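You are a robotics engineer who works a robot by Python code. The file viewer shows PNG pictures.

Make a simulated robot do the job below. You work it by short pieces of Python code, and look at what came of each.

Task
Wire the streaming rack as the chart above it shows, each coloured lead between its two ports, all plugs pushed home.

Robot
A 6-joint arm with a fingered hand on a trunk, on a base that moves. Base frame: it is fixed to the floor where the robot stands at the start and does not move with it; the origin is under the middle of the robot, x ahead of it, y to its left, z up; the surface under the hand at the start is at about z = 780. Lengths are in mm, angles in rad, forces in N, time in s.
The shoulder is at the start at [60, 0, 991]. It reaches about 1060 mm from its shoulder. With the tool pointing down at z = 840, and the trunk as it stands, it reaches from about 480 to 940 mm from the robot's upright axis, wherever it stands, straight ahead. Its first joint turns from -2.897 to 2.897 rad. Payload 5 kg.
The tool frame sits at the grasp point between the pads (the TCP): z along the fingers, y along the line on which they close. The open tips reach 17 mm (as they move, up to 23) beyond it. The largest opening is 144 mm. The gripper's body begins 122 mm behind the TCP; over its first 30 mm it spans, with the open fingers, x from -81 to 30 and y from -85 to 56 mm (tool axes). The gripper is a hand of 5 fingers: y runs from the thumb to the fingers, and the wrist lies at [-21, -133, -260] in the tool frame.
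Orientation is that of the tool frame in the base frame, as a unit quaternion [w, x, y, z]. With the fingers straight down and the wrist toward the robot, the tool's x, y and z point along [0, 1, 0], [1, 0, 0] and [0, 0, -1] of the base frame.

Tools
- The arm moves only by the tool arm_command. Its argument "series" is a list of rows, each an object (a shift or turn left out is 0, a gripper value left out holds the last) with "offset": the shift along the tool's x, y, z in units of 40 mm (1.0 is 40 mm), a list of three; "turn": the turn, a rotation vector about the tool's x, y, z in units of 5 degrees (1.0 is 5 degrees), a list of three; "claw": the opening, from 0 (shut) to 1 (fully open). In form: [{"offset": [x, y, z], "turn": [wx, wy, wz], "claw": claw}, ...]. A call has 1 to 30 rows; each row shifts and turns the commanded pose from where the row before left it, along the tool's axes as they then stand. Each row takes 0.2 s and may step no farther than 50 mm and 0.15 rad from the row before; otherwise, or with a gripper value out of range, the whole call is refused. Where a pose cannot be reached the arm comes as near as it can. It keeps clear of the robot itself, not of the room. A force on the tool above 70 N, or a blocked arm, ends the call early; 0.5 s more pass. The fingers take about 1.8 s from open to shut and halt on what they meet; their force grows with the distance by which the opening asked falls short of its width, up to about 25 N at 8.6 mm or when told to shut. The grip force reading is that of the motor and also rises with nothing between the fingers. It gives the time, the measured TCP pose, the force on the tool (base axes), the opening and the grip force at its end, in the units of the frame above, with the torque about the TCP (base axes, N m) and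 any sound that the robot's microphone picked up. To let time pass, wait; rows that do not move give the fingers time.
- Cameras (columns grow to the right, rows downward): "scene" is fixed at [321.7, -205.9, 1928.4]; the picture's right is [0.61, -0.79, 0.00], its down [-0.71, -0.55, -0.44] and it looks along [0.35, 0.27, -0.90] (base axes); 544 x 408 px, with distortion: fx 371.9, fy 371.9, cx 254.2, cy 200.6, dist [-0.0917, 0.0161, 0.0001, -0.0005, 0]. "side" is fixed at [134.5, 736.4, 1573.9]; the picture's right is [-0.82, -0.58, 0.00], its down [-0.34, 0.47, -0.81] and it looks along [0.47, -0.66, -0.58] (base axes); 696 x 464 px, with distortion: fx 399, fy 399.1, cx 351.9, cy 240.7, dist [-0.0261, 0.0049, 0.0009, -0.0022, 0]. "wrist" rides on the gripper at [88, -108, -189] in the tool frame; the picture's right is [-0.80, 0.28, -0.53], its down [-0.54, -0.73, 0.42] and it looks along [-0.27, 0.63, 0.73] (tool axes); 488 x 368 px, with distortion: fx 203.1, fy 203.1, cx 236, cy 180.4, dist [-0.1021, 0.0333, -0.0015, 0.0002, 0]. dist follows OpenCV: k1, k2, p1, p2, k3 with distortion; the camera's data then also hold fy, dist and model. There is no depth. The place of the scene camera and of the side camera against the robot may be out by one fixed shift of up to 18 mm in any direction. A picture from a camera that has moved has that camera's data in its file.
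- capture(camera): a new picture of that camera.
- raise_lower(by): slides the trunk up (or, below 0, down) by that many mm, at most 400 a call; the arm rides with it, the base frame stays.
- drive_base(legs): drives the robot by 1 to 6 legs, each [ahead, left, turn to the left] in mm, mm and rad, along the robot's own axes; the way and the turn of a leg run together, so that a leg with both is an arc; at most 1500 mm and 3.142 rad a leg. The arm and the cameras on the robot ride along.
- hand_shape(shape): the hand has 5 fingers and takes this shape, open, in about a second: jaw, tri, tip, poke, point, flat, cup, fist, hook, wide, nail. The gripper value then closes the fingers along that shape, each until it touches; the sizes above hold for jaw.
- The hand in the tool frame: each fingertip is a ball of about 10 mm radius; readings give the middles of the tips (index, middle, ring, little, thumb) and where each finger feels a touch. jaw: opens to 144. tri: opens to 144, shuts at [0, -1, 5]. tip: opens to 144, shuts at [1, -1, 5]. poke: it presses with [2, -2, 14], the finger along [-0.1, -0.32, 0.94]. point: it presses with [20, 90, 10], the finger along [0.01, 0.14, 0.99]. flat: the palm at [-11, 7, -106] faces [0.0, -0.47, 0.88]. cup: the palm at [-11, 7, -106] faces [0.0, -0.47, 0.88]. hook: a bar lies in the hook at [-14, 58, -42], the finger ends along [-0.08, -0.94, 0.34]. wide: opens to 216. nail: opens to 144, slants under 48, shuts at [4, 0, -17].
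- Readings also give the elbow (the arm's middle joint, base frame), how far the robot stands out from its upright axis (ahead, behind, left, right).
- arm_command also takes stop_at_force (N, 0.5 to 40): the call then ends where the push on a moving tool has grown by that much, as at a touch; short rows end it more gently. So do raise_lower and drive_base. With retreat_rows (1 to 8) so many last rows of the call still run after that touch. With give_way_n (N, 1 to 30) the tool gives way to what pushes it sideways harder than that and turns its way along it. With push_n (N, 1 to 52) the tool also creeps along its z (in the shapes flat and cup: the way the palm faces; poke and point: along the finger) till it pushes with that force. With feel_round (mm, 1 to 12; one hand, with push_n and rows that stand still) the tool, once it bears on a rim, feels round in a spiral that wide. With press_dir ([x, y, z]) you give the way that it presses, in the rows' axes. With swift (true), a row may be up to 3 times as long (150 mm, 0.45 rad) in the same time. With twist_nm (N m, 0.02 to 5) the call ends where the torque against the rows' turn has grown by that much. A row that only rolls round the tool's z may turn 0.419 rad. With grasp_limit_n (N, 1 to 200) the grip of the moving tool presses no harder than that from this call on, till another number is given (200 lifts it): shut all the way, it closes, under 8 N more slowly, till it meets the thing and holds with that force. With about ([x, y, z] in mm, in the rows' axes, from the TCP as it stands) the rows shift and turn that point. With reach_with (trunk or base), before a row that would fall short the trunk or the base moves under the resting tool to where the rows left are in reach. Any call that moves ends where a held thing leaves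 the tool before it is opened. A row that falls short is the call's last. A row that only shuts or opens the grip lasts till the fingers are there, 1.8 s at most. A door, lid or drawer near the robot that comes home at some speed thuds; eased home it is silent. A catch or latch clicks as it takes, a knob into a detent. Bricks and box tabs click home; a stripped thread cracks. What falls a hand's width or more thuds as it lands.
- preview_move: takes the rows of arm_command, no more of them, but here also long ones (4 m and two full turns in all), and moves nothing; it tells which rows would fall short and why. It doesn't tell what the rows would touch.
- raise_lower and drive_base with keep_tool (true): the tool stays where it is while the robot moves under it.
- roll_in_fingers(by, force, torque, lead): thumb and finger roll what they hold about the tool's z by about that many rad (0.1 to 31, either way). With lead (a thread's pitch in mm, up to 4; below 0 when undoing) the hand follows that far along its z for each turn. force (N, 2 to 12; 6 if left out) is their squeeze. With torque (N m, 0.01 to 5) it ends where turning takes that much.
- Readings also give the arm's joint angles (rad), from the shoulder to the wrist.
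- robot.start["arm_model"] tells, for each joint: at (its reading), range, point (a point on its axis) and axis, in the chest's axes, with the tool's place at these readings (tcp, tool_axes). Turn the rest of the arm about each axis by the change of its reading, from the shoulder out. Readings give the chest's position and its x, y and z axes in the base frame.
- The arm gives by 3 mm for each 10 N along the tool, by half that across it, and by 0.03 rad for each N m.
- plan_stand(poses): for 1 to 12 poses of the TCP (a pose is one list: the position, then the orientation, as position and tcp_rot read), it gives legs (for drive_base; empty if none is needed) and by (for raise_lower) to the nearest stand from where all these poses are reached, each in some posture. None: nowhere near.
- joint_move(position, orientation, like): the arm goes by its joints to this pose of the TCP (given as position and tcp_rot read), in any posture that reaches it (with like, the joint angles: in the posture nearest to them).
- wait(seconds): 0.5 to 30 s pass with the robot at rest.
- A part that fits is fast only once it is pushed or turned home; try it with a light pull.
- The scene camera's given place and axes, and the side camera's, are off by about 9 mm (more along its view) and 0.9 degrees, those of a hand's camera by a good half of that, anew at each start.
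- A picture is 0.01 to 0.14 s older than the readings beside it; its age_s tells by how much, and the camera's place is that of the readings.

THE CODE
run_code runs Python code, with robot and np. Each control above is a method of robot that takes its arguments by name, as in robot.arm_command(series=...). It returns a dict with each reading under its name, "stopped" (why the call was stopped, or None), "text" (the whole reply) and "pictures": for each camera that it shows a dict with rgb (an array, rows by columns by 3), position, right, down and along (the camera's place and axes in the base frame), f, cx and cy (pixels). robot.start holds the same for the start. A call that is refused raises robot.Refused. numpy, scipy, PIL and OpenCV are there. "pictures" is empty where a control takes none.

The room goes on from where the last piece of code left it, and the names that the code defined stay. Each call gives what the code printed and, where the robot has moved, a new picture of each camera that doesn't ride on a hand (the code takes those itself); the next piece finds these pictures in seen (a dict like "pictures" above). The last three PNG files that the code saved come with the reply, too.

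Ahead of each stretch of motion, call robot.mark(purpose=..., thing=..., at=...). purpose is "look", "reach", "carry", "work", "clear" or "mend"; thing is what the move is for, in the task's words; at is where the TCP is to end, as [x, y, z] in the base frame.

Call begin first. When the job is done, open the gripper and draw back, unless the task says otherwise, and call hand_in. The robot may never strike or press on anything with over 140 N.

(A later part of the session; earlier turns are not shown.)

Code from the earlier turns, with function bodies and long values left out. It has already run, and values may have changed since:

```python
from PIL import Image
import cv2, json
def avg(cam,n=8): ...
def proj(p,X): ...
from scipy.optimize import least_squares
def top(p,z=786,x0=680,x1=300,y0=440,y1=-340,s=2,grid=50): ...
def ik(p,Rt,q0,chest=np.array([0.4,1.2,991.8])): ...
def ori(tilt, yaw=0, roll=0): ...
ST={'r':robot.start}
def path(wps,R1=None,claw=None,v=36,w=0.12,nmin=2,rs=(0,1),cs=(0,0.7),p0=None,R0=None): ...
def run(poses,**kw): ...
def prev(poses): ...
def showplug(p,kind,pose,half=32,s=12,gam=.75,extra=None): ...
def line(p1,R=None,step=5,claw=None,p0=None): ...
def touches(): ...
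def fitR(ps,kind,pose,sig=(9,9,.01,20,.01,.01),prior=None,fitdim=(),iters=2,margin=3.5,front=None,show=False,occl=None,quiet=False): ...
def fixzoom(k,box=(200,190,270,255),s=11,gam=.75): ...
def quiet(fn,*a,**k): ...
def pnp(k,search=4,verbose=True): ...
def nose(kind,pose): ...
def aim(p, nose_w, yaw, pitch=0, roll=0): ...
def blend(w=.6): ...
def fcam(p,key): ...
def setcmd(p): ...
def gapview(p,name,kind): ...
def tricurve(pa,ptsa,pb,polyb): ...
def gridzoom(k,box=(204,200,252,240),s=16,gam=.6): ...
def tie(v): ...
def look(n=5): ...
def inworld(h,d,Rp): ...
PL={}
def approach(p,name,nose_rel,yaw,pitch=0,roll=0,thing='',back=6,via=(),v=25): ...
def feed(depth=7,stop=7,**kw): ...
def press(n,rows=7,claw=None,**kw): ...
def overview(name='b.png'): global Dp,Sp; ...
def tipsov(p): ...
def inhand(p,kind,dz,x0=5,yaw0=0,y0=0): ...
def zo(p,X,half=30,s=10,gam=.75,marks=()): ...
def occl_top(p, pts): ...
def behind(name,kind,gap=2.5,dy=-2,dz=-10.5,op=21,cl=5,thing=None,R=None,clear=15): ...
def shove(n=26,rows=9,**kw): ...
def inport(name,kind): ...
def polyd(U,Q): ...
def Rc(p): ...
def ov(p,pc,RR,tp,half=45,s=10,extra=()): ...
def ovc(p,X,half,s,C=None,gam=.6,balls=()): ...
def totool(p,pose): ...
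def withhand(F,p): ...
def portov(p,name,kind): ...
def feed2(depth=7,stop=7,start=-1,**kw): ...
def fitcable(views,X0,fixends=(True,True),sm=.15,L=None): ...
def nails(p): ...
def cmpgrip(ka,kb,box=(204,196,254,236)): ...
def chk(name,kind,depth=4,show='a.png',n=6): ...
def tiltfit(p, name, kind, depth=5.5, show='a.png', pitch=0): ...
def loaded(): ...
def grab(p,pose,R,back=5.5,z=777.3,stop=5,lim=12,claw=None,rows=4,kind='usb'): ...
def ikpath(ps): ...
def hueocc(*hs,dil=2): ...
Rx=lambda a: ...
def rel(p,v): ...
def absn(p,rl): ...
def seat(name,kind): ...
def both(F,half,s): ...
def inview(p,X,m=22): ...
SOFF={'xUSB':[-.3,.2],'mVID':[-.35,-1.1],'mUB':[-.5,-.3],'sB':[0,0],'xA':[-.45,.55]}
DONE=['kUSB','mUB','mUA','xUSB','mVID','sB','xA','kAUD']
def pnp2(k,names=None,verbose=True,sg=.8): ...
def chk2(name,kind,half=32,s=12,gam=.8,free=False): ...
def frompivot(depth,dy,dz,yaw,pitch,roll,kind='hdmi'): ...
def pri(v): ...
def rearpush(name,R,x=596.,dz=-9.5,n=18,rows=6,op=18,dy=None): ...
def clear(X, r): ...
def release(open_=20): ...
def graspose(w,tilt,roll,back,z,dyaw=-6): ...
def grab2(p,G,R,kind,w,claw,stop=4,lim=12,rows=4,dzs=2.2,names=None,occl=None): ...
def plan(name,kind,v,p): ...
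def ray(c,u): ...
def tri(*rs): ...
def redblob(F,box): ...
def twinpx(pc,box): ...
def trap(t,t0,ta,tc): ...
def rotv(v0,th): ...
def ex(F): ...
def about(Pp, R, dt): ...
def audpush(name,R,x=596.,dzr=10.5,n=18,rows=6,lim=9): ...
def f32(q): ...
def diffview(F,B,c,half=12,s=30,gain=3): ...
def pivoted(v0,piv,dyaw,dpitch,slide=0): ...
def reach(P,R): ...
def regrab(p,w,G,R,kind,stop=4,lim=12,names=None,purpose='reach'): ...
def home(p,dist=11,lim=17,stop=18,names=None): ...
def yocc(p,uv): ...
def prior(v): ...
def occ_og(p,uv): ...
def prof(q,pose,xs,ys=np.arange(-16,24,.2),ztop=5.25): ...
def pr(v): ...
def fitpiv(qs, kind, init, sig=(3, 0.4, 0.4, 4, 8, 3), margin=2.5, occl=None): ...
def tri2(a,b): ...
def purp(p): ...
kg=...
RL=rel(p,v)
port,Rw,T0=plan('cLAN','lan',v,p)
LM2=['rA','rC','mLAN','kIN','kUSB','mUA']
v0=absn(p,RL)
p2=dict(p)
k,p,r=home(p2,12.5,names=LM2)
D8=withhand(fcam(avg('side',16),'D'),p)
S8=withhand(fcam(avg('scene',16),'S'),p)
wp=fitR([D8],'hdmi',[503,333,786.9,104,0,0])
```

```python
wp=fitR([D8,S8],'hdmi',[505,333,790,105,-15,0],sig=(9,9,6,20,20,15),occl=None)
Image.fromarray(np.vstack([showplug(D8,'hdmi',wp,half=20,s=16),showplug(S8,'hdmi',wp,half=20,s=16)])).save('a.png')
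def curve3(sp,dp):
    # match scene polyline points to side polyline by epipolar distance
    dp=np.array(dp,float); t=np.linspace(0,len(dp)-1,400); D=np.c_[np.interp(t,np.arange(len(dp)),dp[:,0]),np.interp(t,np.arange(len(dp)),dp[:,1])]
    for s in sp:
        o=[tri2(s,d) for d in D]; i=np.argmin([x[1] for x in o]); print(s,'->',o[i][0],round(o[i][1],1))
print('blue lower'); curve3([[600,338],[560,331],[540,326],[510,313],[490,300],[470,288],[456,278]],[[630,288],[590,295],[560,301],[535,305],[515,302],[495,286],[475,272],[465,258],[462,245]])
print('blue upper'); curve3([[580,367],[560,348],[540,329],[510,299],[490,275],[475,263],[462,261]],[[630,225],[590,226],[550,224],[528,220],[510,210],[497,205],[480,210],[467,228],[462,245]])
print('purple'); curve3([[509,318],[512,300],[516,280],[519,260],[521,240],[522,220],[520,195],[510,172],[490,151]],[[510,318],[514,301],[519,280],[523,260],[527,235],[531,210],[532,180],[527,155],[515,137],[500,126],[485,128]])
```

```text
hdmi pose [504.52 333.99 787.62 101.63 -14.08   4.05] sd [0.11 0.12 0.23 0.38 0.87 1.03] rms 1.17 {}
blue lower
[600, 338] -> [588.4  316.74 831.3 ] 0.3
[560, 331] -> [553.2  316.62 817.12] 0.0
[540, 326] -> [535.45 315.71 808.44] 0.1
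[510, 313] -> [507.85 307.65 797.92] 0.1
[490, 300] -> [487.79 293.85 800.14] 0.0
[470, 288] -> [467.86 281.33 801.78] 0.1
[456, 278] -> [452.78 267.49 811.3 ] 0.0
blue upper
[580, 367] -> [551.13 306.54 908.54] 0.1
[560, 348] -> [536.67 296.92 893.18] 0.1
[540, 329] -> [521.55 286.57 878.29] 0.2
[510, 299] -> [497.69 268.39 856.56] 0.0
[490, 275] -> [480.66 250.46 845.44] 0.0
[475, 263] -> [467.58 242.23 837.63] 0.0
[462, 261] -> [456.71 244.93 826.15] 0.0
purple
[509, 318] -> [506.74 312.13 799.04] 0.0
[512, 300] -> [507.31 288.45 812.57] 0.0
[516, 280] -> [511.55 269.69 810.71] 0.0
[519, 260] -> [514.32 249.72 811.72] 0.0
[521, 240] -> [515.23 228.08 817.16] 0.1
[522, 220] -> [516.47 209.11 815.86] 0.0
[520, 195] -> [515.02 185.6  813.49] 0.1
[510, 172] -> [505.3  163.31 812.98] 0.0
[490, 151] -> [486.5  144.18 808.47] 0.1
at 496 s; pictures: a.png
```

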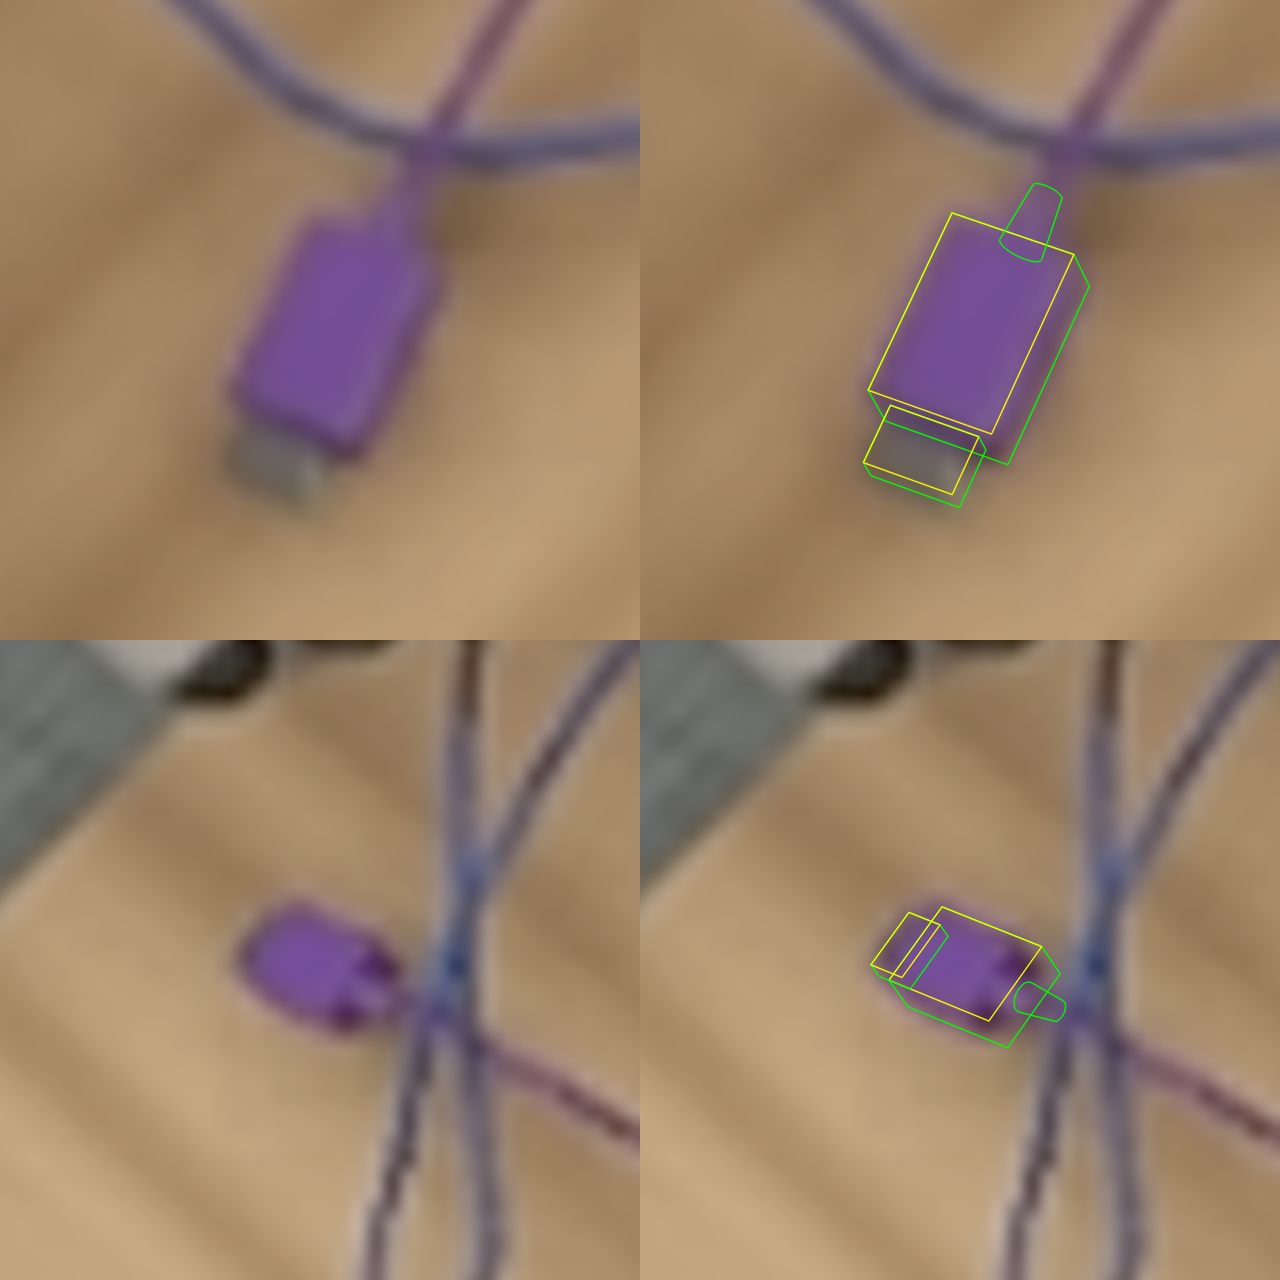

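```python
q0=np.array(ST['r']['joint angles'])
for G in ([515,238,800],[512,190,805],[505,150,800],[465,150,795],[508,228,779.4]):
  for tilt in (10,18,24,28):
    out=[]; q=q0.copy()
    for yaw in (20,40,50,60,70,80,90):
        R=ori(tilt,yaw); q,e=ik(np.array(G,float),R,q)
        if yaw>=50: out.append('%d:(%.2f %.2f %.2f %.2f e%.0f)'%(yaw,q[3],q[4],q[5],q[6],e))
    print(G,tilt,' '.join(out))
```

```text
[515, 238, 800] 10 50:(2.21 -1.24 0.87 2.03 e0) 60:(2.27 -1.29 0.71 1.98 e0) 70:(2.31 -1.33 0.54 1.92 e0) 80:(2.34 -1.35 0.37 1.85 e0) 90:(2.35 -1.31 0.20 1.70 e0)
[515, 238, 800] 18 50:(2.32 -1.40 0.73 2.32 e0) 60:(2.37 -1.49 0.57 2.31 e0) 70:(2.40 -1.61 0.39 2.32 e0) 80:(2.41 -1.81 0.21 2.41 e0) 90:(2.40 -2.52 0.05 3.00 e3)
[515, 238, 800] 24 50:(2.39 -1.59 0.66 2.60 e0) 60:(2.44 -1.75 0.49 2.65 e0) 70:(2.46 -2.03 0.32 2.80 e0) 80:(2.44 -2.35 0.16 3.00 e6) 90:(2.39 -2.45 0.02 3.00 e20)
[515, 238, 800] 28 50:(2.44 -1.75 0.64 2.80 e0) 60:(2.48 -1.99 0.47 2.91 e0) 70:(2.48 -2.20 0.31 3.00 e6) 80:(2.44 -2.31 0.15 3.00 e18) 90:(2.45 -0.73 -0.30 1.39 e0)
[512, 190, 805] 10 50:(2.30 -1.26 0.80 2.02 e0) 60:(2.36 -1.31 0.64 1.96 e0) 70:(2.39 -1.34 0.47 1.89 e0) 80:(2.41 -1.34 0.29 1.78 e0) 90:(2.42 -1.15 0.11 1.48 e0)
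[512, 190, 805] 18 50:(2.41 -1.44 0.66 2.32 e0) 60:(2.45 -1.53 0.49 2.30 e0) 70:(2.47 -1.66 0.30 2.33 e0) 80:(2.48 -2.02 0.12 2.56 e0) 90:(2.45 -1.05 -0.10 1.51 e0)
[512, 190, 805] 24 50:(2.48 -1.65 0.59 2.61 e0) 60:(2.52 -1.85 0.41 2.69 e0) 70:(2.53 -2.25 0.24 2.96 e0) 80:(2.49 -2.40 0.09 3.00 e12) 90:(2.48 -1.02 -0.26 1.56 e0)
[512, 190, 805] 28 50:(2.53 -1.83 0.56 2.83 e0) 60:(2.56 -2.13 0.39 3.00 e0) 70:(2.53 -2.26 0.23 3.00 e11) 80:(2.48 -2.36 0.07 3.00 e24) 90:(2.49 -1.00 -0.37 1.59 e0)
[505, 150, 800] 10 50:(2.39 -1.31 0.73 2.04 e0) 60:(2.44 -1.36 0.56 1.99 e0) 70:(2.47 -1.41 0.39 1.92 e0) 80:(2.48 -1.42 0.21 1.83 e0) 90:(2.48 -0.94 0.03 1.23 e0)
[505, 150, 800] 18 50:(2.49 -1.51 0.59 2.36 e0) 60:(2.52 -1.64 0.41 2.37 e0) 70:(2.54 -1.87 0.23 2.48 e0) 80:(2.52 -2.51 0.08 3.00 e3) 90:(2.50 -1.19 -0.18 1.60 e0)
[505, 150, 800] 24 50:(2.56 -1.76 0.52 2.68 e0) 60:(2.57 -1.94 0.34 2.73 e4) 70:(2.57 -2.35 0.18 3.00 e6) 80:(2.52 -2.45 0.05 3.00 e20) 90:(2.51 -1.13 -0.35 1.62 e0)
[505, 150, 800] 28 50:(2.57 -1.85 0.50 2.80 e8) 60:(2.57 -2.10 0.29 2.92 e13) 70:(2.57 -2.31 0.17 3.00 e18) 80:(2.52 -2.40 0.03 3.00 e31) 90:(2.52 -1.10 -0.45 1.64 e0)
[465, 150, 795] 10 50:(2.49 -1.32 0.76 2.11 e0) 60:(2.54 -1.39 0.60 2.06 e0) 70:(2.57 -1.43 0.43 1.98 e1) 80:(2.57 -1.38 0.25 1.81 e5) 90:(2.57 -1.10 0.06 1.41 e4)
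[465, 150, 795] 18 50:(2.57 -1.48 0.65 2.36 e5) 60:(2.57 -1.46 0.48 2.21 e13) 70:(2.57 -1.41 0.27 2.04 e17) 80:(2.57 -1.17 0.05 1.68 e16) 90:(2.57 -1.45 -0.17 1.85 e10)
[465, 150, 795] 24 50:(2.57 -1.51 0.61 2.45 e20) 60:(2.57 -1.48 0.39 2.29 e27) 70:(2.57 -1.44 0.13 2.13 e28) 80:(2.57 -1.35 -0.13 1.92 e23) 90:(2.57 -1.33 -0.34 1.80 e13)
[465, 150, 795] 28 50:(2.57 -1.54 0.58 2.52 e30) 60:(2.57 -1.51 0.32 2.36 e35) 70:(2.57 -2.25 0.02 2.97 e35) 80:(2.57 -1.27 -0.25 1.89 e27) 90:(2.57 -1.27 -0.46 1.78 e14)
[508, 228, 779.4] 10 50:(2.25 -1.29 0.82 2.12 e0) 60:(2.31 -1.37 0.67 2.09 e0) 70:(2.35 -1.45 0.51 2.07 e0) 80:(2.38 -1.55 0.35 2.06 e0) 90:(2.39 -1.72 0.18 2.11 e0)
[508, 228, 779.4] 18 50:(2.36 -1.48 0.71 2.44 e0) 60:(2.41 -1.62 0.55 2.46 e0) 70:(2.44 -1.81 0.38 2.53 e0) 80:(2.45 -2.19 0.22 2.77 e0) 90:(2.42 -2.54 0.10 3.00 e9)
[508, 228, 779.4] 24 50:(2.43 -1.70 0.65 2.73 e0) 60:(2.48 -1.92 0.49 2.82 e0) 70:(2.49 -2.25 0.35 3.00 e1) 80:(2.46 -2.37 0.20 3.00 e13) 90:(2.41 -2.47 0.07 3.00 e26)
[508, 228, 779.4] 28 50:(2.48 -1.87 0.64 2.94 e0) 60:(2.51 -2.08 0.49 3.00 e4) 70:(2.49 -2.22 0.34 3.00 e13) 80:(2.46 -2.33 0.19 3.00 e24) 90:(2.41 -2.43 0.04 3.00 e37)
at 496 s; pictures: none, as the robot has not moved
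```

```python
robot.mark(purpose='clear',thing=PL['thing'],at=[611.,315.,926.])
ps=release(22); r=run(ps,grasp_limit_n=12); touches()
PL['thing']='purple lead, second plug'
R=ori(10,76); H=np.array([513,222,812.])
ps=path([[598,312,948],[565,265,960],[524,218,915],[515,214,850],H],R,claw=26/140,v=36,w=.13,rs=(.08,.72),cs=(.2,.7)); ikpath(ps); print(len(ps))
print(min(min(clear(a+b@[88,-108,-189],22),clear(a+b@[-21,-133,-260],60)) for a,b,c in ps))
prev(ps)
for a,b,c in ps: print(a.round(0),'IP',(a+b@[10,-58,-42]).round(0),'idx',(a+b@[8,62,-50]).round(0),'little',(a+b@[-55,30,-70]).round(0))
```

```text
t 497.1 p [609.6, 315.4, 924.1] F [-0.2, 0.5, 0.2] T [0.0, 0.02, 0.02] open 17.5 grip 0.0 stop None
  > joints allow a turn about the tool's z of: [1.222, -2.443]
   meas-cmd [-0.7  0.5 -1.9] deg [-0.03 -0.    0.11] tips [3.3, 20.2, -15.4] [1.1, -21.2, -18.6]
max err 7.0584143925533075e-12
23
145.1848919672442
every row is in reach
fingertips at the last pose, as now bent (base frame): [[533.0, 218.0, 826.0], [503.0, 198.0, 888.0], [494.0, 174.0, 895.0], [488.0, 157.0, 898.0], [491.0, 226.0, 829.0]]
[610. 315. 927.] IP [606. 372. 972.] idx [585. 253. 972.] little [525. 294. 962.]
[608. 315. 932.] IP [604. 371. 977.] idx [583. 253. 976.] little [523. 294. 966.]
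[604. 314. 939.] IP [601. 371. 984.] idx [579. 252. 984.] little [519. 293. 973.]
[598. 312. 948.] IP [593. 369. 992.] idx [575. 250. 993.] little [514. 289. 983.]
[589. 303. 954.] IP [578. 360. 997.] idx [ 575.  240. 1000.] little [509. 271. 991.]
[581. 291. 957.] IP [ 564.  347. 1000.] idx [ 576.  227. 1005.] little [506. 250. 996.]
[574. 279. 959.] IP [ 551.  333. 1001.] idx [ 577.  216. 1009.] little [ 506.  229. 1001.]
[566. 266. 960.] IP [ 537.  318. 1001.] idx [ 578.  205. 1011.] little [ 505.  210. 1004.]
[557. 255. 958.] IP [523. 304. 999.] idx [ 578.  197. 1009.] little [ 505.  193. 1005.]
[548. 244. 952.] IP [510. 290. 993.] idx [ 577.  191. 1004.] little [ 505.  177. 1001.]
[541. 235. 944.] IP [497. 276. 985.] idx [577. 186. 996.] little [507. 164. 995.]
[533. 227. 934.] IP [486. 263. 975.] idx [576. 184. 987.] little [510. 153. 988.]
[527. 220. 923.] IP [476. 251. 964.] idx [576. 184. 975.] little [514. 146. 978.]
[522. 217. 909.] IP [469. 243. 951.] idx [576. 189. 961.] little [520. 143. 966.]
[520. 216. 895.] IP [465. 236. 937.] idx [578. 195. 946.] little [527. 143. 953.]
[518. 215. 880.] IP [462. 231. 923.] idx [578. 199. 931.] little [531. 143. 939.]
[516. 214. 865.] IP [461. 231. 908.] idx [576. 198. 916.] little [529. 143. 925.]
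[515. 214. 851.] IP [459. 231. 894.] idx [575. 198. 901.] little [528. 142. 910.]
[514. 215. 837.] IP [458. 232. 880.] idx [574. 200. 887.] little [527. 144. 896.]
[513. 218. 826.] IP [458. 234. 869.] idx [573. 202. 876.] little [527. 146. 885.]
[513. 220. 818.] IP [458. 237. 861.] idx [573. 204. 869.] little [526. 148. 877.]
[513. 222. 814.] IP [457. 238. 857.] idx [573. 206. 864.] little [526. 150. 873.]
[513. 222. 812.] IP [457. 239. 855.] idx [573. 206. 863.] little [526. 150. 871.]
at 497 s; pictures: scene, side
```

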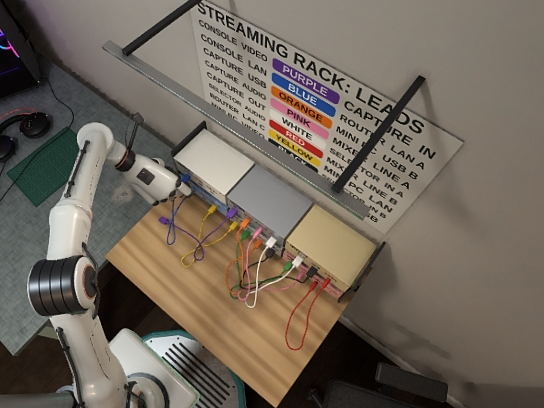

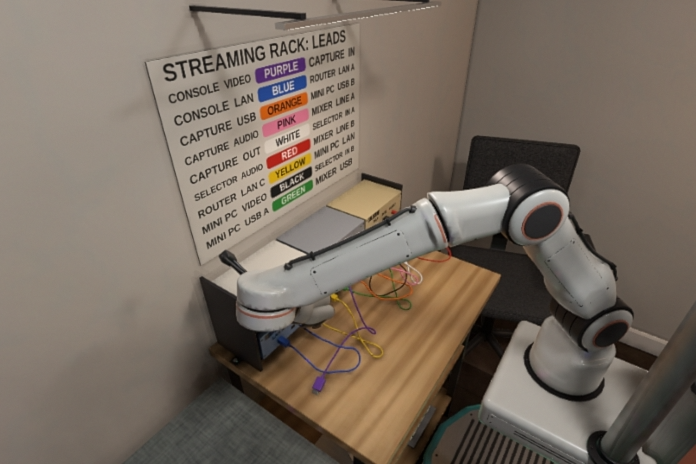

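```python
robot.mark(purpose='reach',thing=PL['thing'],at=[514.,242.,797.])
r=run(ps); touches()
k=look(6); p=pnp2(k,names=['rA','rC','cLAN'])
D8=withhand(fcam(avg('side',8),'D'),p); S8=withhand(fcam(avg('scene',8),'S'),p)
Image.fromarray(np.hstack([top(D8,z=786,x0=640,x1=410,y0=400,y1=100,s=3,grid=20),top(S8,z=786,x0=640,x1=410,y0=400,y1=100,s=3,grid=20)])).save('b.png')
Image.fromarray(np.array(Image.fromarray(p['rgb']).resize((1464,1104),Image.LANCZOS))).save('c.png')
```

```text
t 502.0 p [513.1, 223.1, 811.3] F [0.3, 0.1, 1.0] T [0.01, 0.01, 0.03] open 26.3 grip 0.0 stop None
  > joints allow a turn about the tool's z of: [3.316, -0.349]
   meas-cmd [ 0.1  1.1 -0.7] deg [ 0.37 -0.06  0.14] tips [3.7, 23.5, -16.3] [3.3, -23.8, -18.1]
pnp2 183 ['rA', 'rC', 'cLAN'] 9 d [1.64 1.4  0.48] sd [0.23 0.16 0.16] res [ 1.1  0.5 -1.4 -1.7 -0.3  0.8  0.2 -0.   0.1  0.2  0.3  0.5 -0.2 -0.7 -0.6  0.3 -0.1  0.1  0.3 -0.4 -0.3 -0.5  0.1 -0.3] true tcp [513.07 223.14 811.3 ] cmd [513. 222. 812.]
at 502 s; pictures: scene, side, b.png, c.png
```

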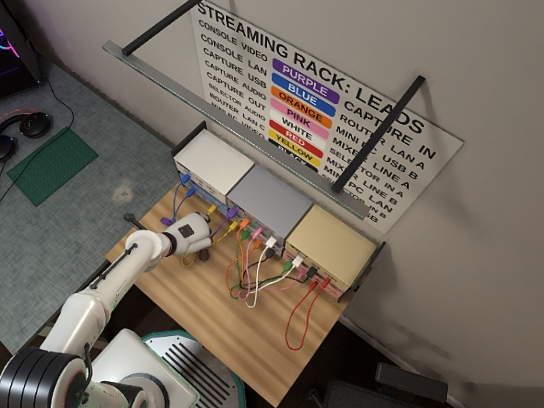

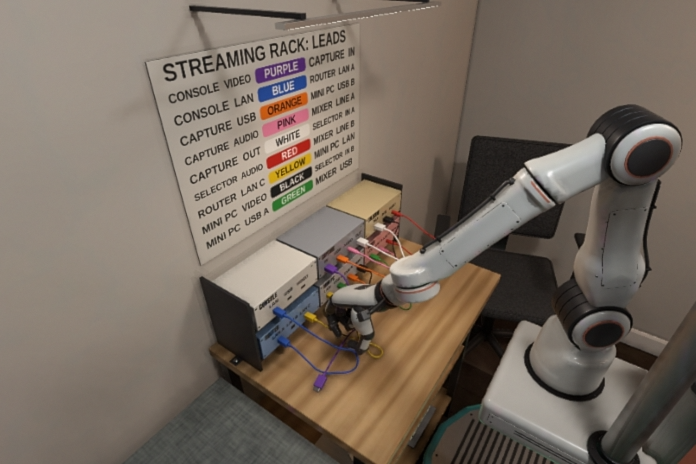

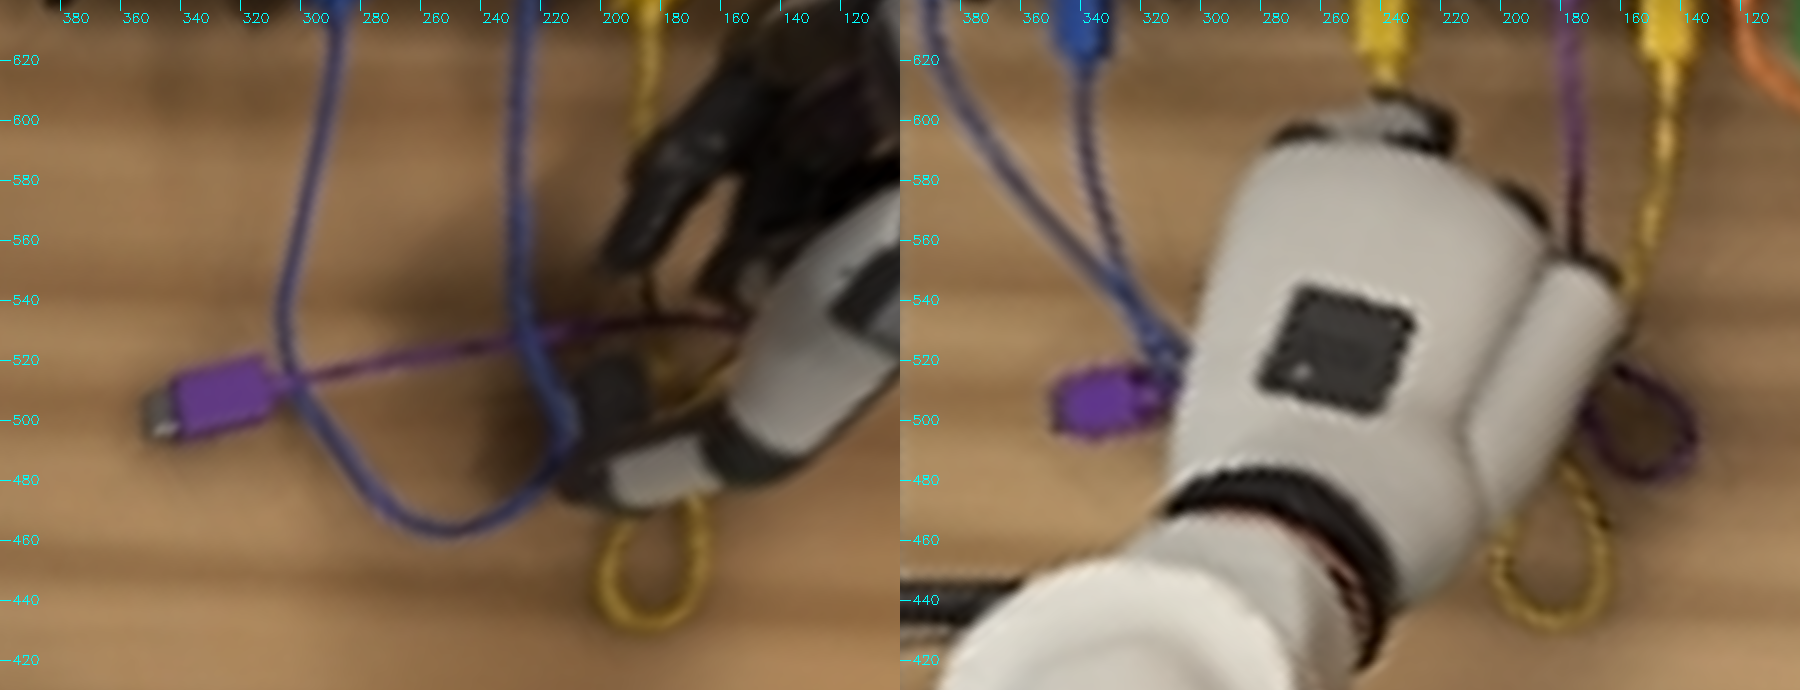

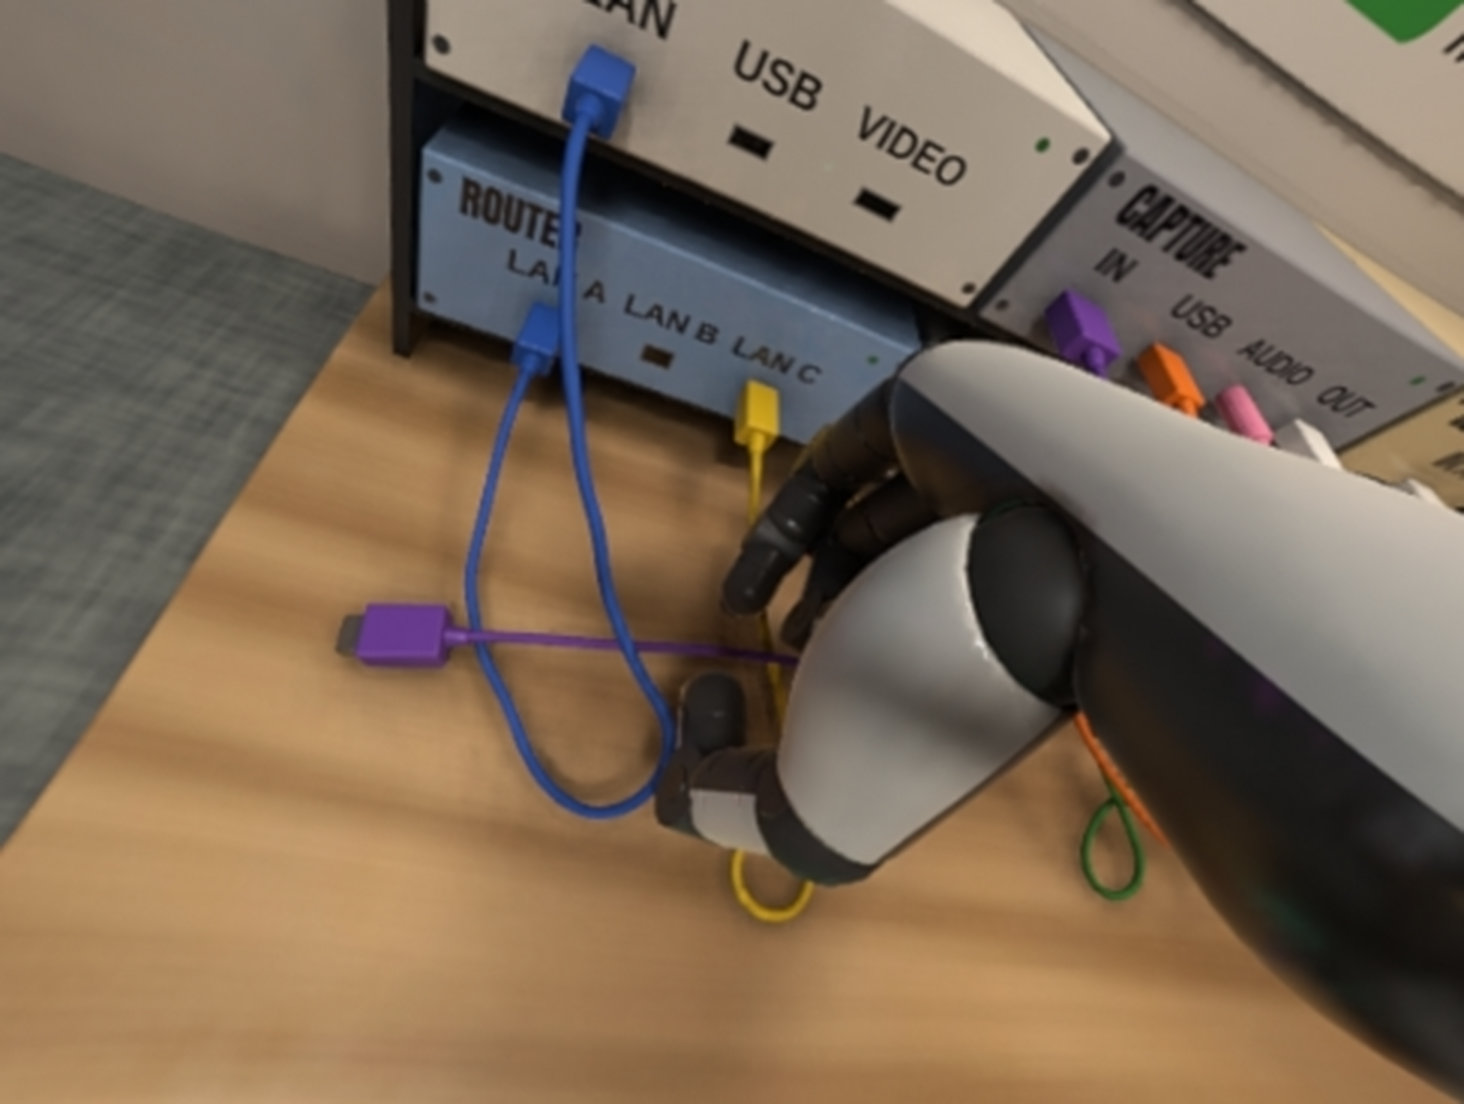

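```python
def ridge(c,pts,m,h=5):
    out=[]
    for a,b in zip(pts[:-1],pts[1:]):
        a=np.array(a,float);b=np.array(b,float); d=(b-a)/np.linalg.norm(b-a); n=np.array([-d[1],d[0]])
        for t in np.linspace(0,1,int(np.linalg.norm(b-a)//2)+1,endpoint=False):
            s=np.arange(-h,h+.01,.25); U=a+(b-a)*t+s[:,None]*n; val=cv2.remap(m.astype(np.float32),U[:,0].astype(np.float32)[None],U[:,1].astype(np.float32)[None],cv2.INTER_LINEAR)[0]
            val=np.clip(val-val.max()*.4,0,None)
            if val.sum()>0: out.append((U*val[:,None]).sum(0)/val.sum())
    return np.array(out)
uw=ridge(p,[(160,212),(200,215),(230,217),(262,219.5)],purp(p),4)
gs=np.array([[514,295,786],[523,258,786],[528,232,786],[532,205,786],[534,180,786],[533,160,786]],float)
ud=ridge(D8,proj(D8,gs),purp(D8),2.5)
# fit x(y), z(y) as quadratics
ys=np.linspace(180,315,200)
def cv_(a): t=(ys-250)/60; return np.c_[a[0]+a[1]*t+a[2]*t*t,ys,a[3]+a[4]*t+a[5]*t*t]
def dist(U,C): 
    d=np.linalg.norm(U[:,None]-C[None],axis=2); i=np.clip(d.argmin(1),1,len(C)-2); T_=C[i+1]-C[i-1]; T_/=np.linalg.norm(T_,axis=1)[:,None]; e=U-C[i]; return e[:,0]*T_[:,1]-e[:,1]*T_[:,0]
so=least_squares(lambda a:np.r_[dist(uw,proj(p,cv_(a))),dist(ud,proj(D8,cv_(a)))],[514,-4,0,811,-5,-2],loss='soft_l1'); print(so.x,np.sqrt((so.fun**2).mean()),np.sqrt(np.diag(np.linalg.inv(so.jac.T@so.jac))))
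print(cv_(so.x)[::20])
wp=fitR([p,D8,S8],'hdmi',[505,328,790,101,-15,0],sig=(9,9,6,20,20,15))
Image.fromarray(showplug(p,'hdmi',wp,half=32,s=12)).save('a.png')
```

```text
[517.56  -6.76  -7.79 799.53  -8.24  15.13] 0.47229766587830707 [10.75 21.45 27.01 25.47 49.73 62.85]
[[514.84 180.   829.74]
 [517.02 193.57 820.67]
 [518.41 207.14 813.14]
 [519.   220.7  807.16]
 [518.79 234.27 802.73]
 [517.79 247.84 799.85]
 [515.99 261.41 798.51]
 [513.4  274.97 798.72]
 [510.   288.54 800.48]
 [505.82 302.11 803.79]]
hdmi pose [505.11 329.21 789.32  98.08 -15.38  -3.31] sd [0.06 0.03 0.15 0.15 0.3  0.29] rms 0.95 {}
at 502 s; pictures: a.png
```

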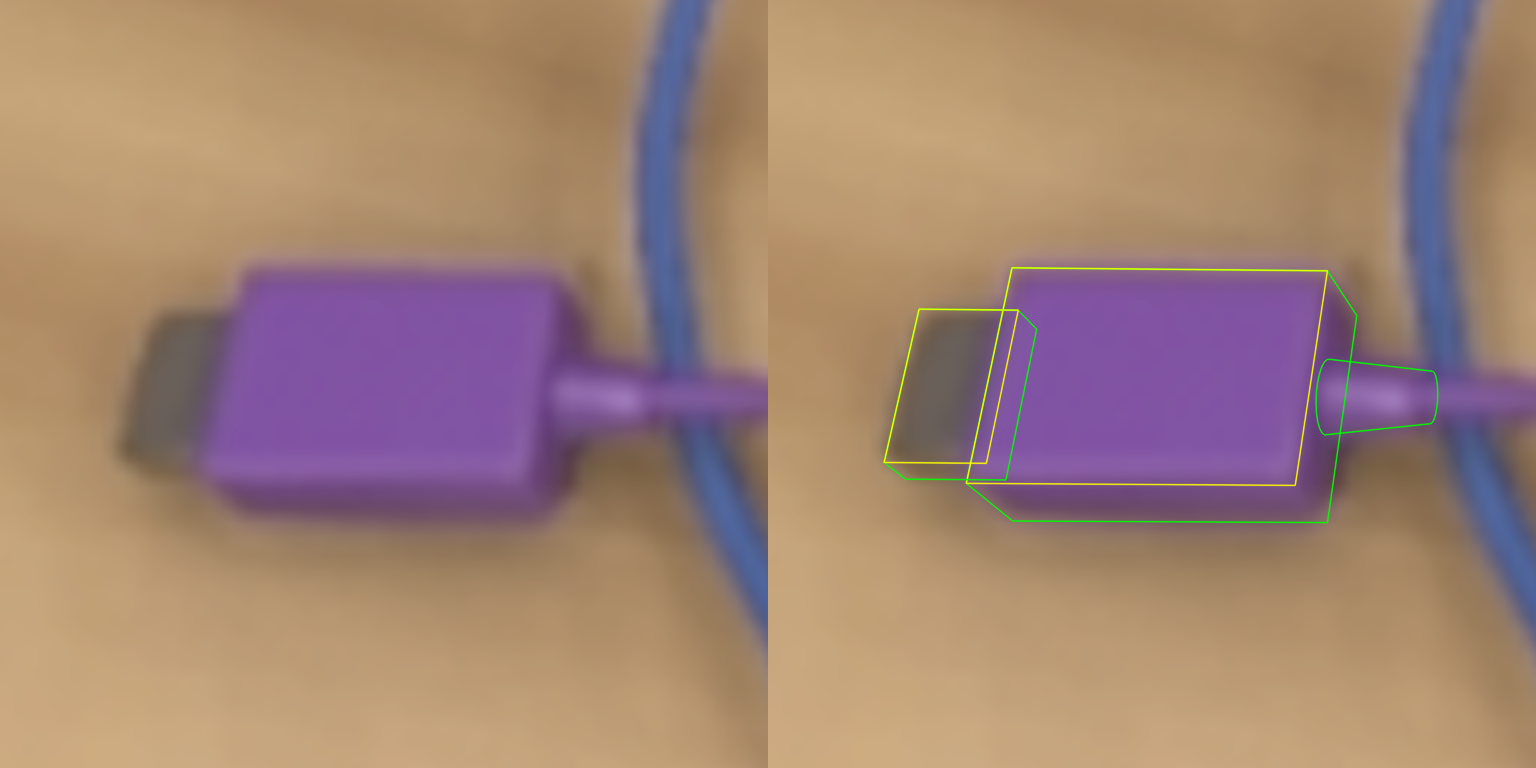

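```python
setcmd(p); R=ori(10,78); G=np.array([516.2,230,794.5])
robot.mark(purpose='reach',thing=PL['thing'],at=[float(x) for x in G])
r=run(line(G,R,step=5,claw=20/140)+[(G,R,0.)]*4,grasp_limit_n=6); touches()
k=look(6); p=pnp2(k,names=['rA','rC','cLAN'])
Image.fromarray(np.array(Image.fromarray(p['rgb']).resize((1464,1104),Image.LANCZOS))).save('c.png')
Image.fromarray(fixzoom(k,(205,180,275,245),14,.6)).save('a.png')
```

```text
t 505.0 p [516.3, 230.3, 793.0] F [-0.2, -0.5, 0.3] T [0.0, 0.01, 0.0] open 0.0 grip 5.7 stop None
  > mean force: [0.05, 0.04, 0.29]
  > joints allow a turn about the tool's z of: [3.316, -0.175]
   meas-cmd [ 0.1  0.3 -1.5] deg [-0.3  -0.13 -0.16] tips [5.2, 7.1, -15.2] [2.8, -11.7, -17.2]
pnp2 184 ['rA', 'rC'] 8 d [2.13 1.21 0.47] sd [0.28 0.2  0.16] res [ 0.4  0.3 -0.7 -2.3  0.2 -0.1  0.1  0.4  0.5  0.1  0.3  0.7 -0.3 -0.3 -0.5  0.1  0.3 -0.2 -0.6 -1.1] true tcp [516.38 229.84 793.55] cmd [516.2 230.  794.5]
at 505 s; pictures: scene, side, c.png, a.png
```

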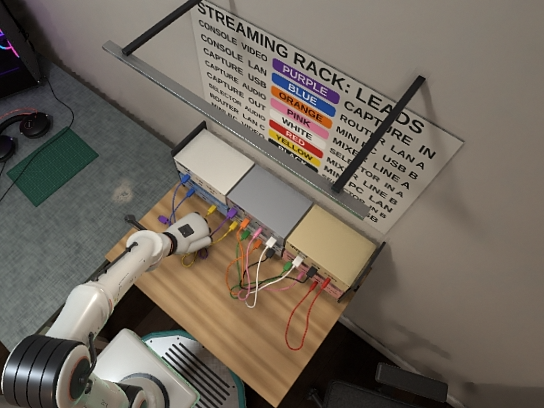

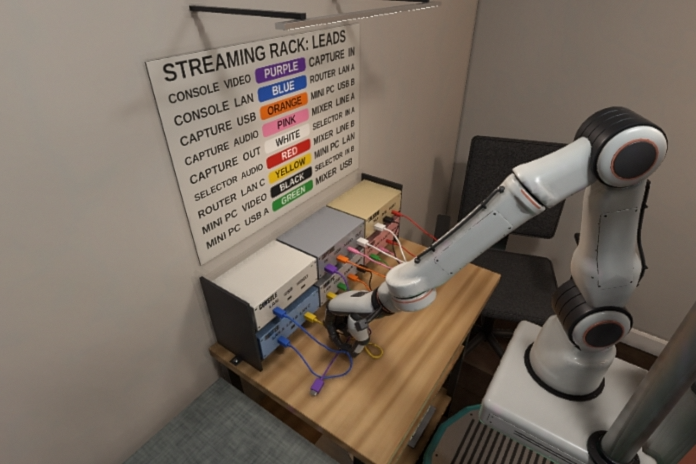

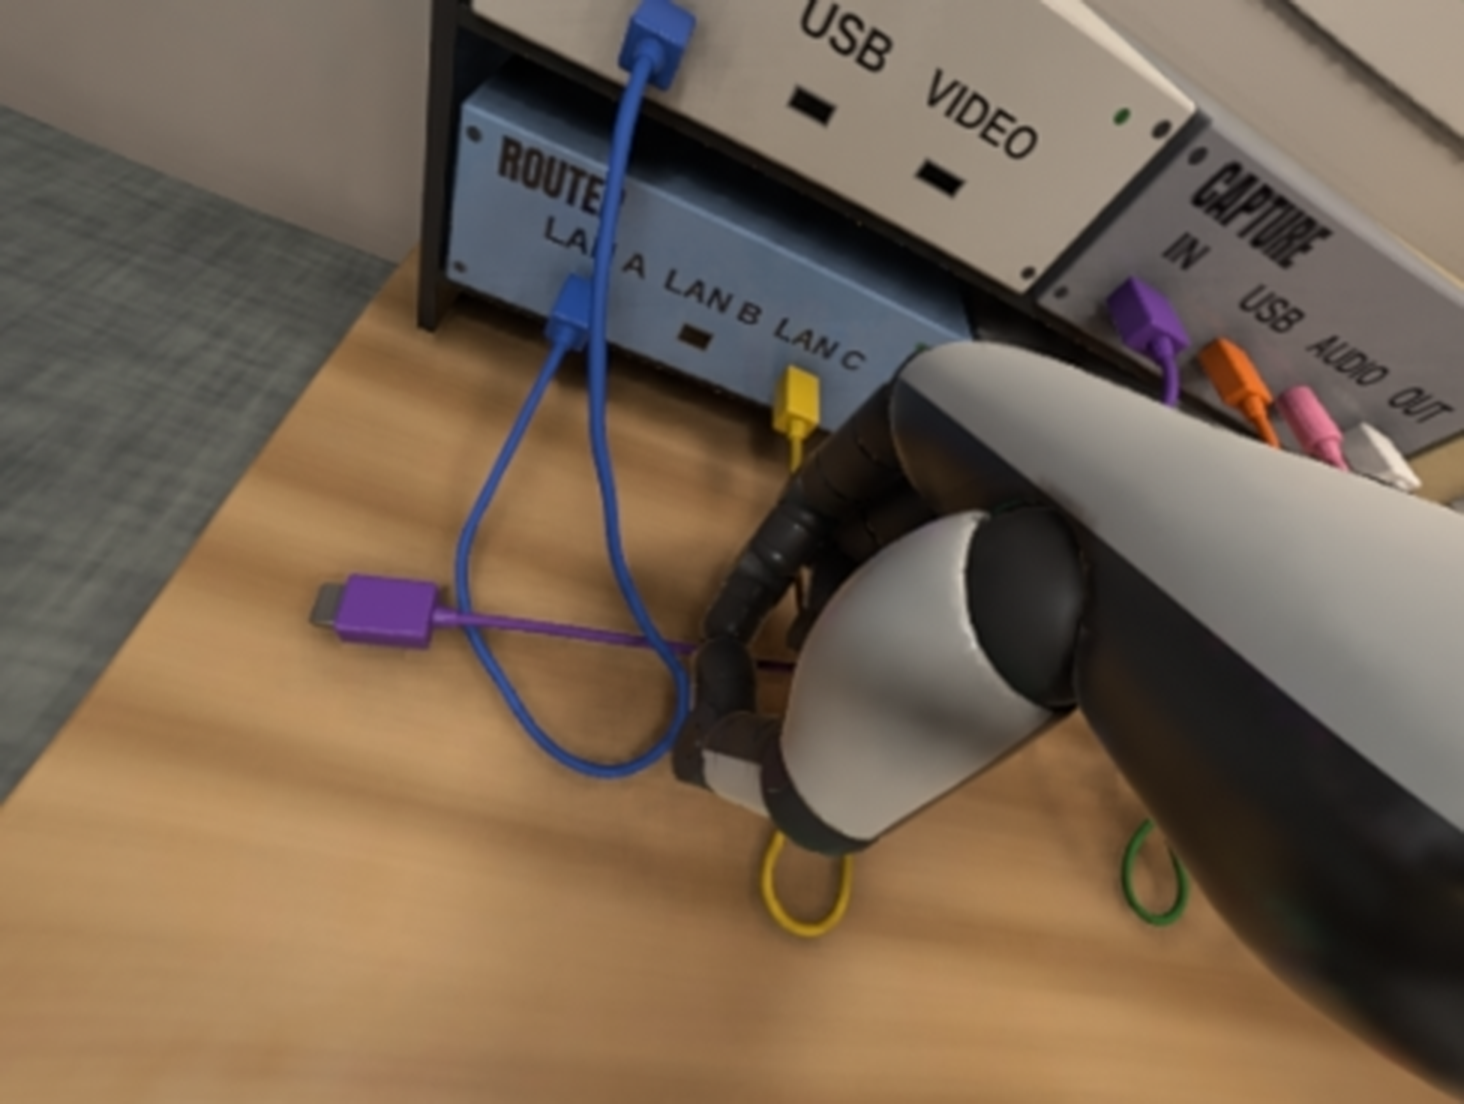

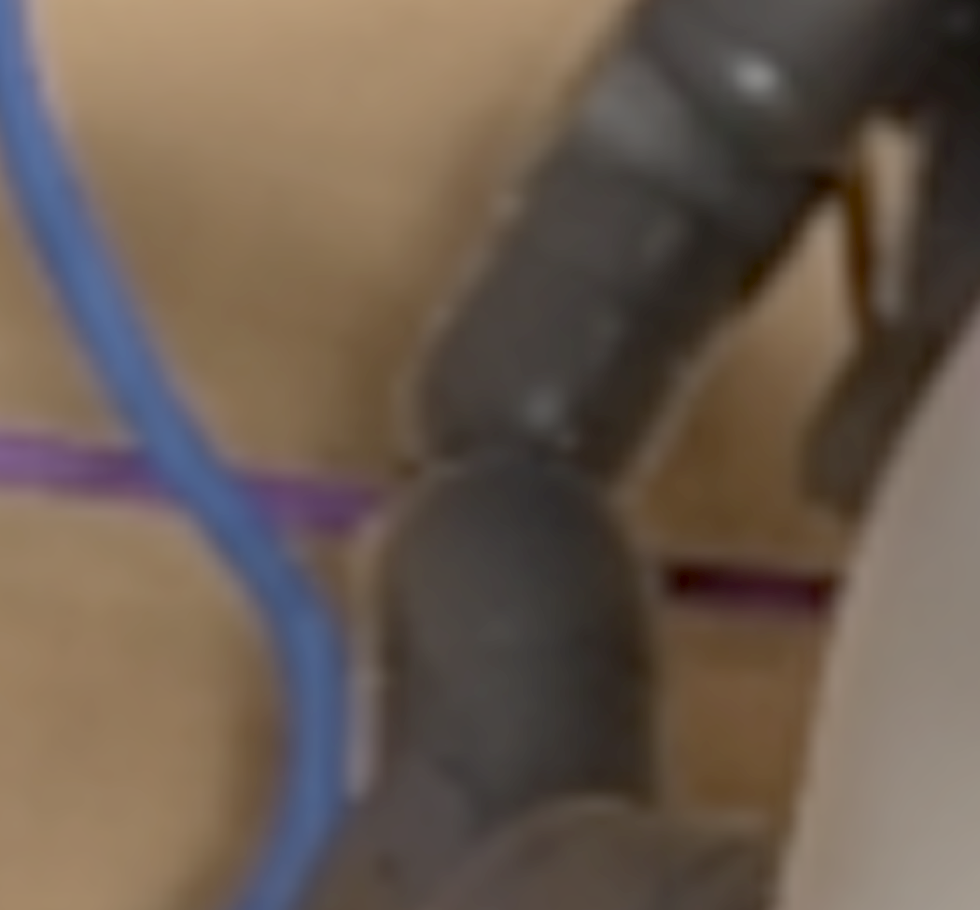

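```python
for z in (-17,-12,-7,-3,0,5): print(z,proj(p,p['tcp']+p['R']@[4,-1.5,z]),(p['tcp']+p['R']@[4,-1.5,z]))
uw=np.vstack([ridge(p,[(160,207),(200,212),(212,213.5)],purp(p),4),ridge(p,[(224,215.3),(231,216)],purp(p),4)]); print(uw[::3], 'rear',(205+750/14,180+590/14))
D8=withhand(fcam(avg('side',8),'D'),p); S8=withhand(fcam(avg('scene',8),'S'),p)
wp=fitR([p,D8,S8],'hdmi',[503,336,790,98,-12,0],sig=(9,9,6,20,20,15))
for z in (790,795,800,805):
    print(z,[ (lambda o,d:(o+d*(z-o[2])/d[2]).round(1))(np.array(p['position'],float),np.ravel(ray(p,u))) for u in ([160,207],[200,212],[228,215.8],[258.6,222.1])])
Image.fromarray(np.hstack([top(D8,z=786,x0=640,x1=410,y0=400,y1=100,s=3,grid=20),top(S8,z=786,x0=640,x1=410,y0=400,y1=100,s=3,grid=20)])).save('b.png')
print(ST['r']['text'])
```

```text
-17 [[242.16 214.72]] [515.09 231.25 810.97]
-12 [[239.53 216.1 ]] [515.28 232.06 806.04]
-7 [[236.98 217.43]] [515.47 232.87 801.12]
-3 [[235.01 218.46]] [515.63 233.53 797.17]
0 [[233.57 219.21]] [515.74 234.01 794.21]
5 [[231.22 220.43]] [515.93 234.83 789.28]
[[160.03 206.74]
 [165.8  207.  ]
 [171.52 207.69]
 [177.23 208.41]
 [182.94 209.17]
 [188.66 209.9 ]
 [194.36 210.69]
 [200.06 211.52]
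 [205.19 212.26]
 [210.32 212.99]
 [227.49 215.76]] rear (258.57142857142856, 222.14285714285714)
hdmi pose [504.85 340.4  787.83  97.41  -9.37  -4.47] sd [0.06 0.04 0.13 0.14 0.28 0.28] rms 0.96 {}
790 [array([509. , 311.8, 790. ]), array([515.6, 271.1, 790. ]), array([520.1, 239.5, 790. ]), array([522.6, 200.9, 790. ])]
795 [array([506.8, 311.6, 795. ]), array([513.2, 272. , 795. ]), array([517.6, 241.1, 795. ]), array([520. , 203.5, 795. ])]
800 [array([504.6, 311.4, 800. ]), array([510.8, 272.8, 800. ]), array([515.1, 242.8, 800. ]), array([517.5, 206.1, 800. ])]
805 [array([502.4, 311.2, 805. ]), array([508.5, 273.6, 805. ]), array([512.6, 244.4, 805. ]), array([514.9, 208.7, 805. ])]
time: 505.0
position: [516.3, 230.3, 793.0]
tcp_rot: [-0.052, 0.775, 0.626, 0.067]
contact_force: [-0.2, -0.5, 0.3]
mean force: [0.05, 0.04, 0.29]
torque: [0.0, 0.01, 0.0]
opening: 0.0
grasp_force: 5.7
shape: nail
fingertips: [[5.2, 7.1, -15.2], [-12.7, -6.5, -75.1], [-35.0, -10.3, -85.5], [-50.0, -10.4, -94.1], [2.8, -11.7, -17.2]]
joint angles: [-0.559, 0.103, 0.0, 2.351, -1.398, 0.398, 1.906]
elbow: [122.5, 39.8, 1341.3]
joints allow a turn about the tool's z of: [3.316, -0.175]
trunk travel left (down, up): [-400.0, 190.0]
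robot x, y, heading: [1.4, 0.7, -0.003]
stands out: [584.0, 319.0, 325.0, 319.0]
chest position: [0.8, -0.2, 989.8]
chest axes: [[1.0, 0.0, -0.0006], [0.0, 1.0, -0.0009], [0.0006, 0.0009, 1.0]]
at 505 s; pictures: b.png
```

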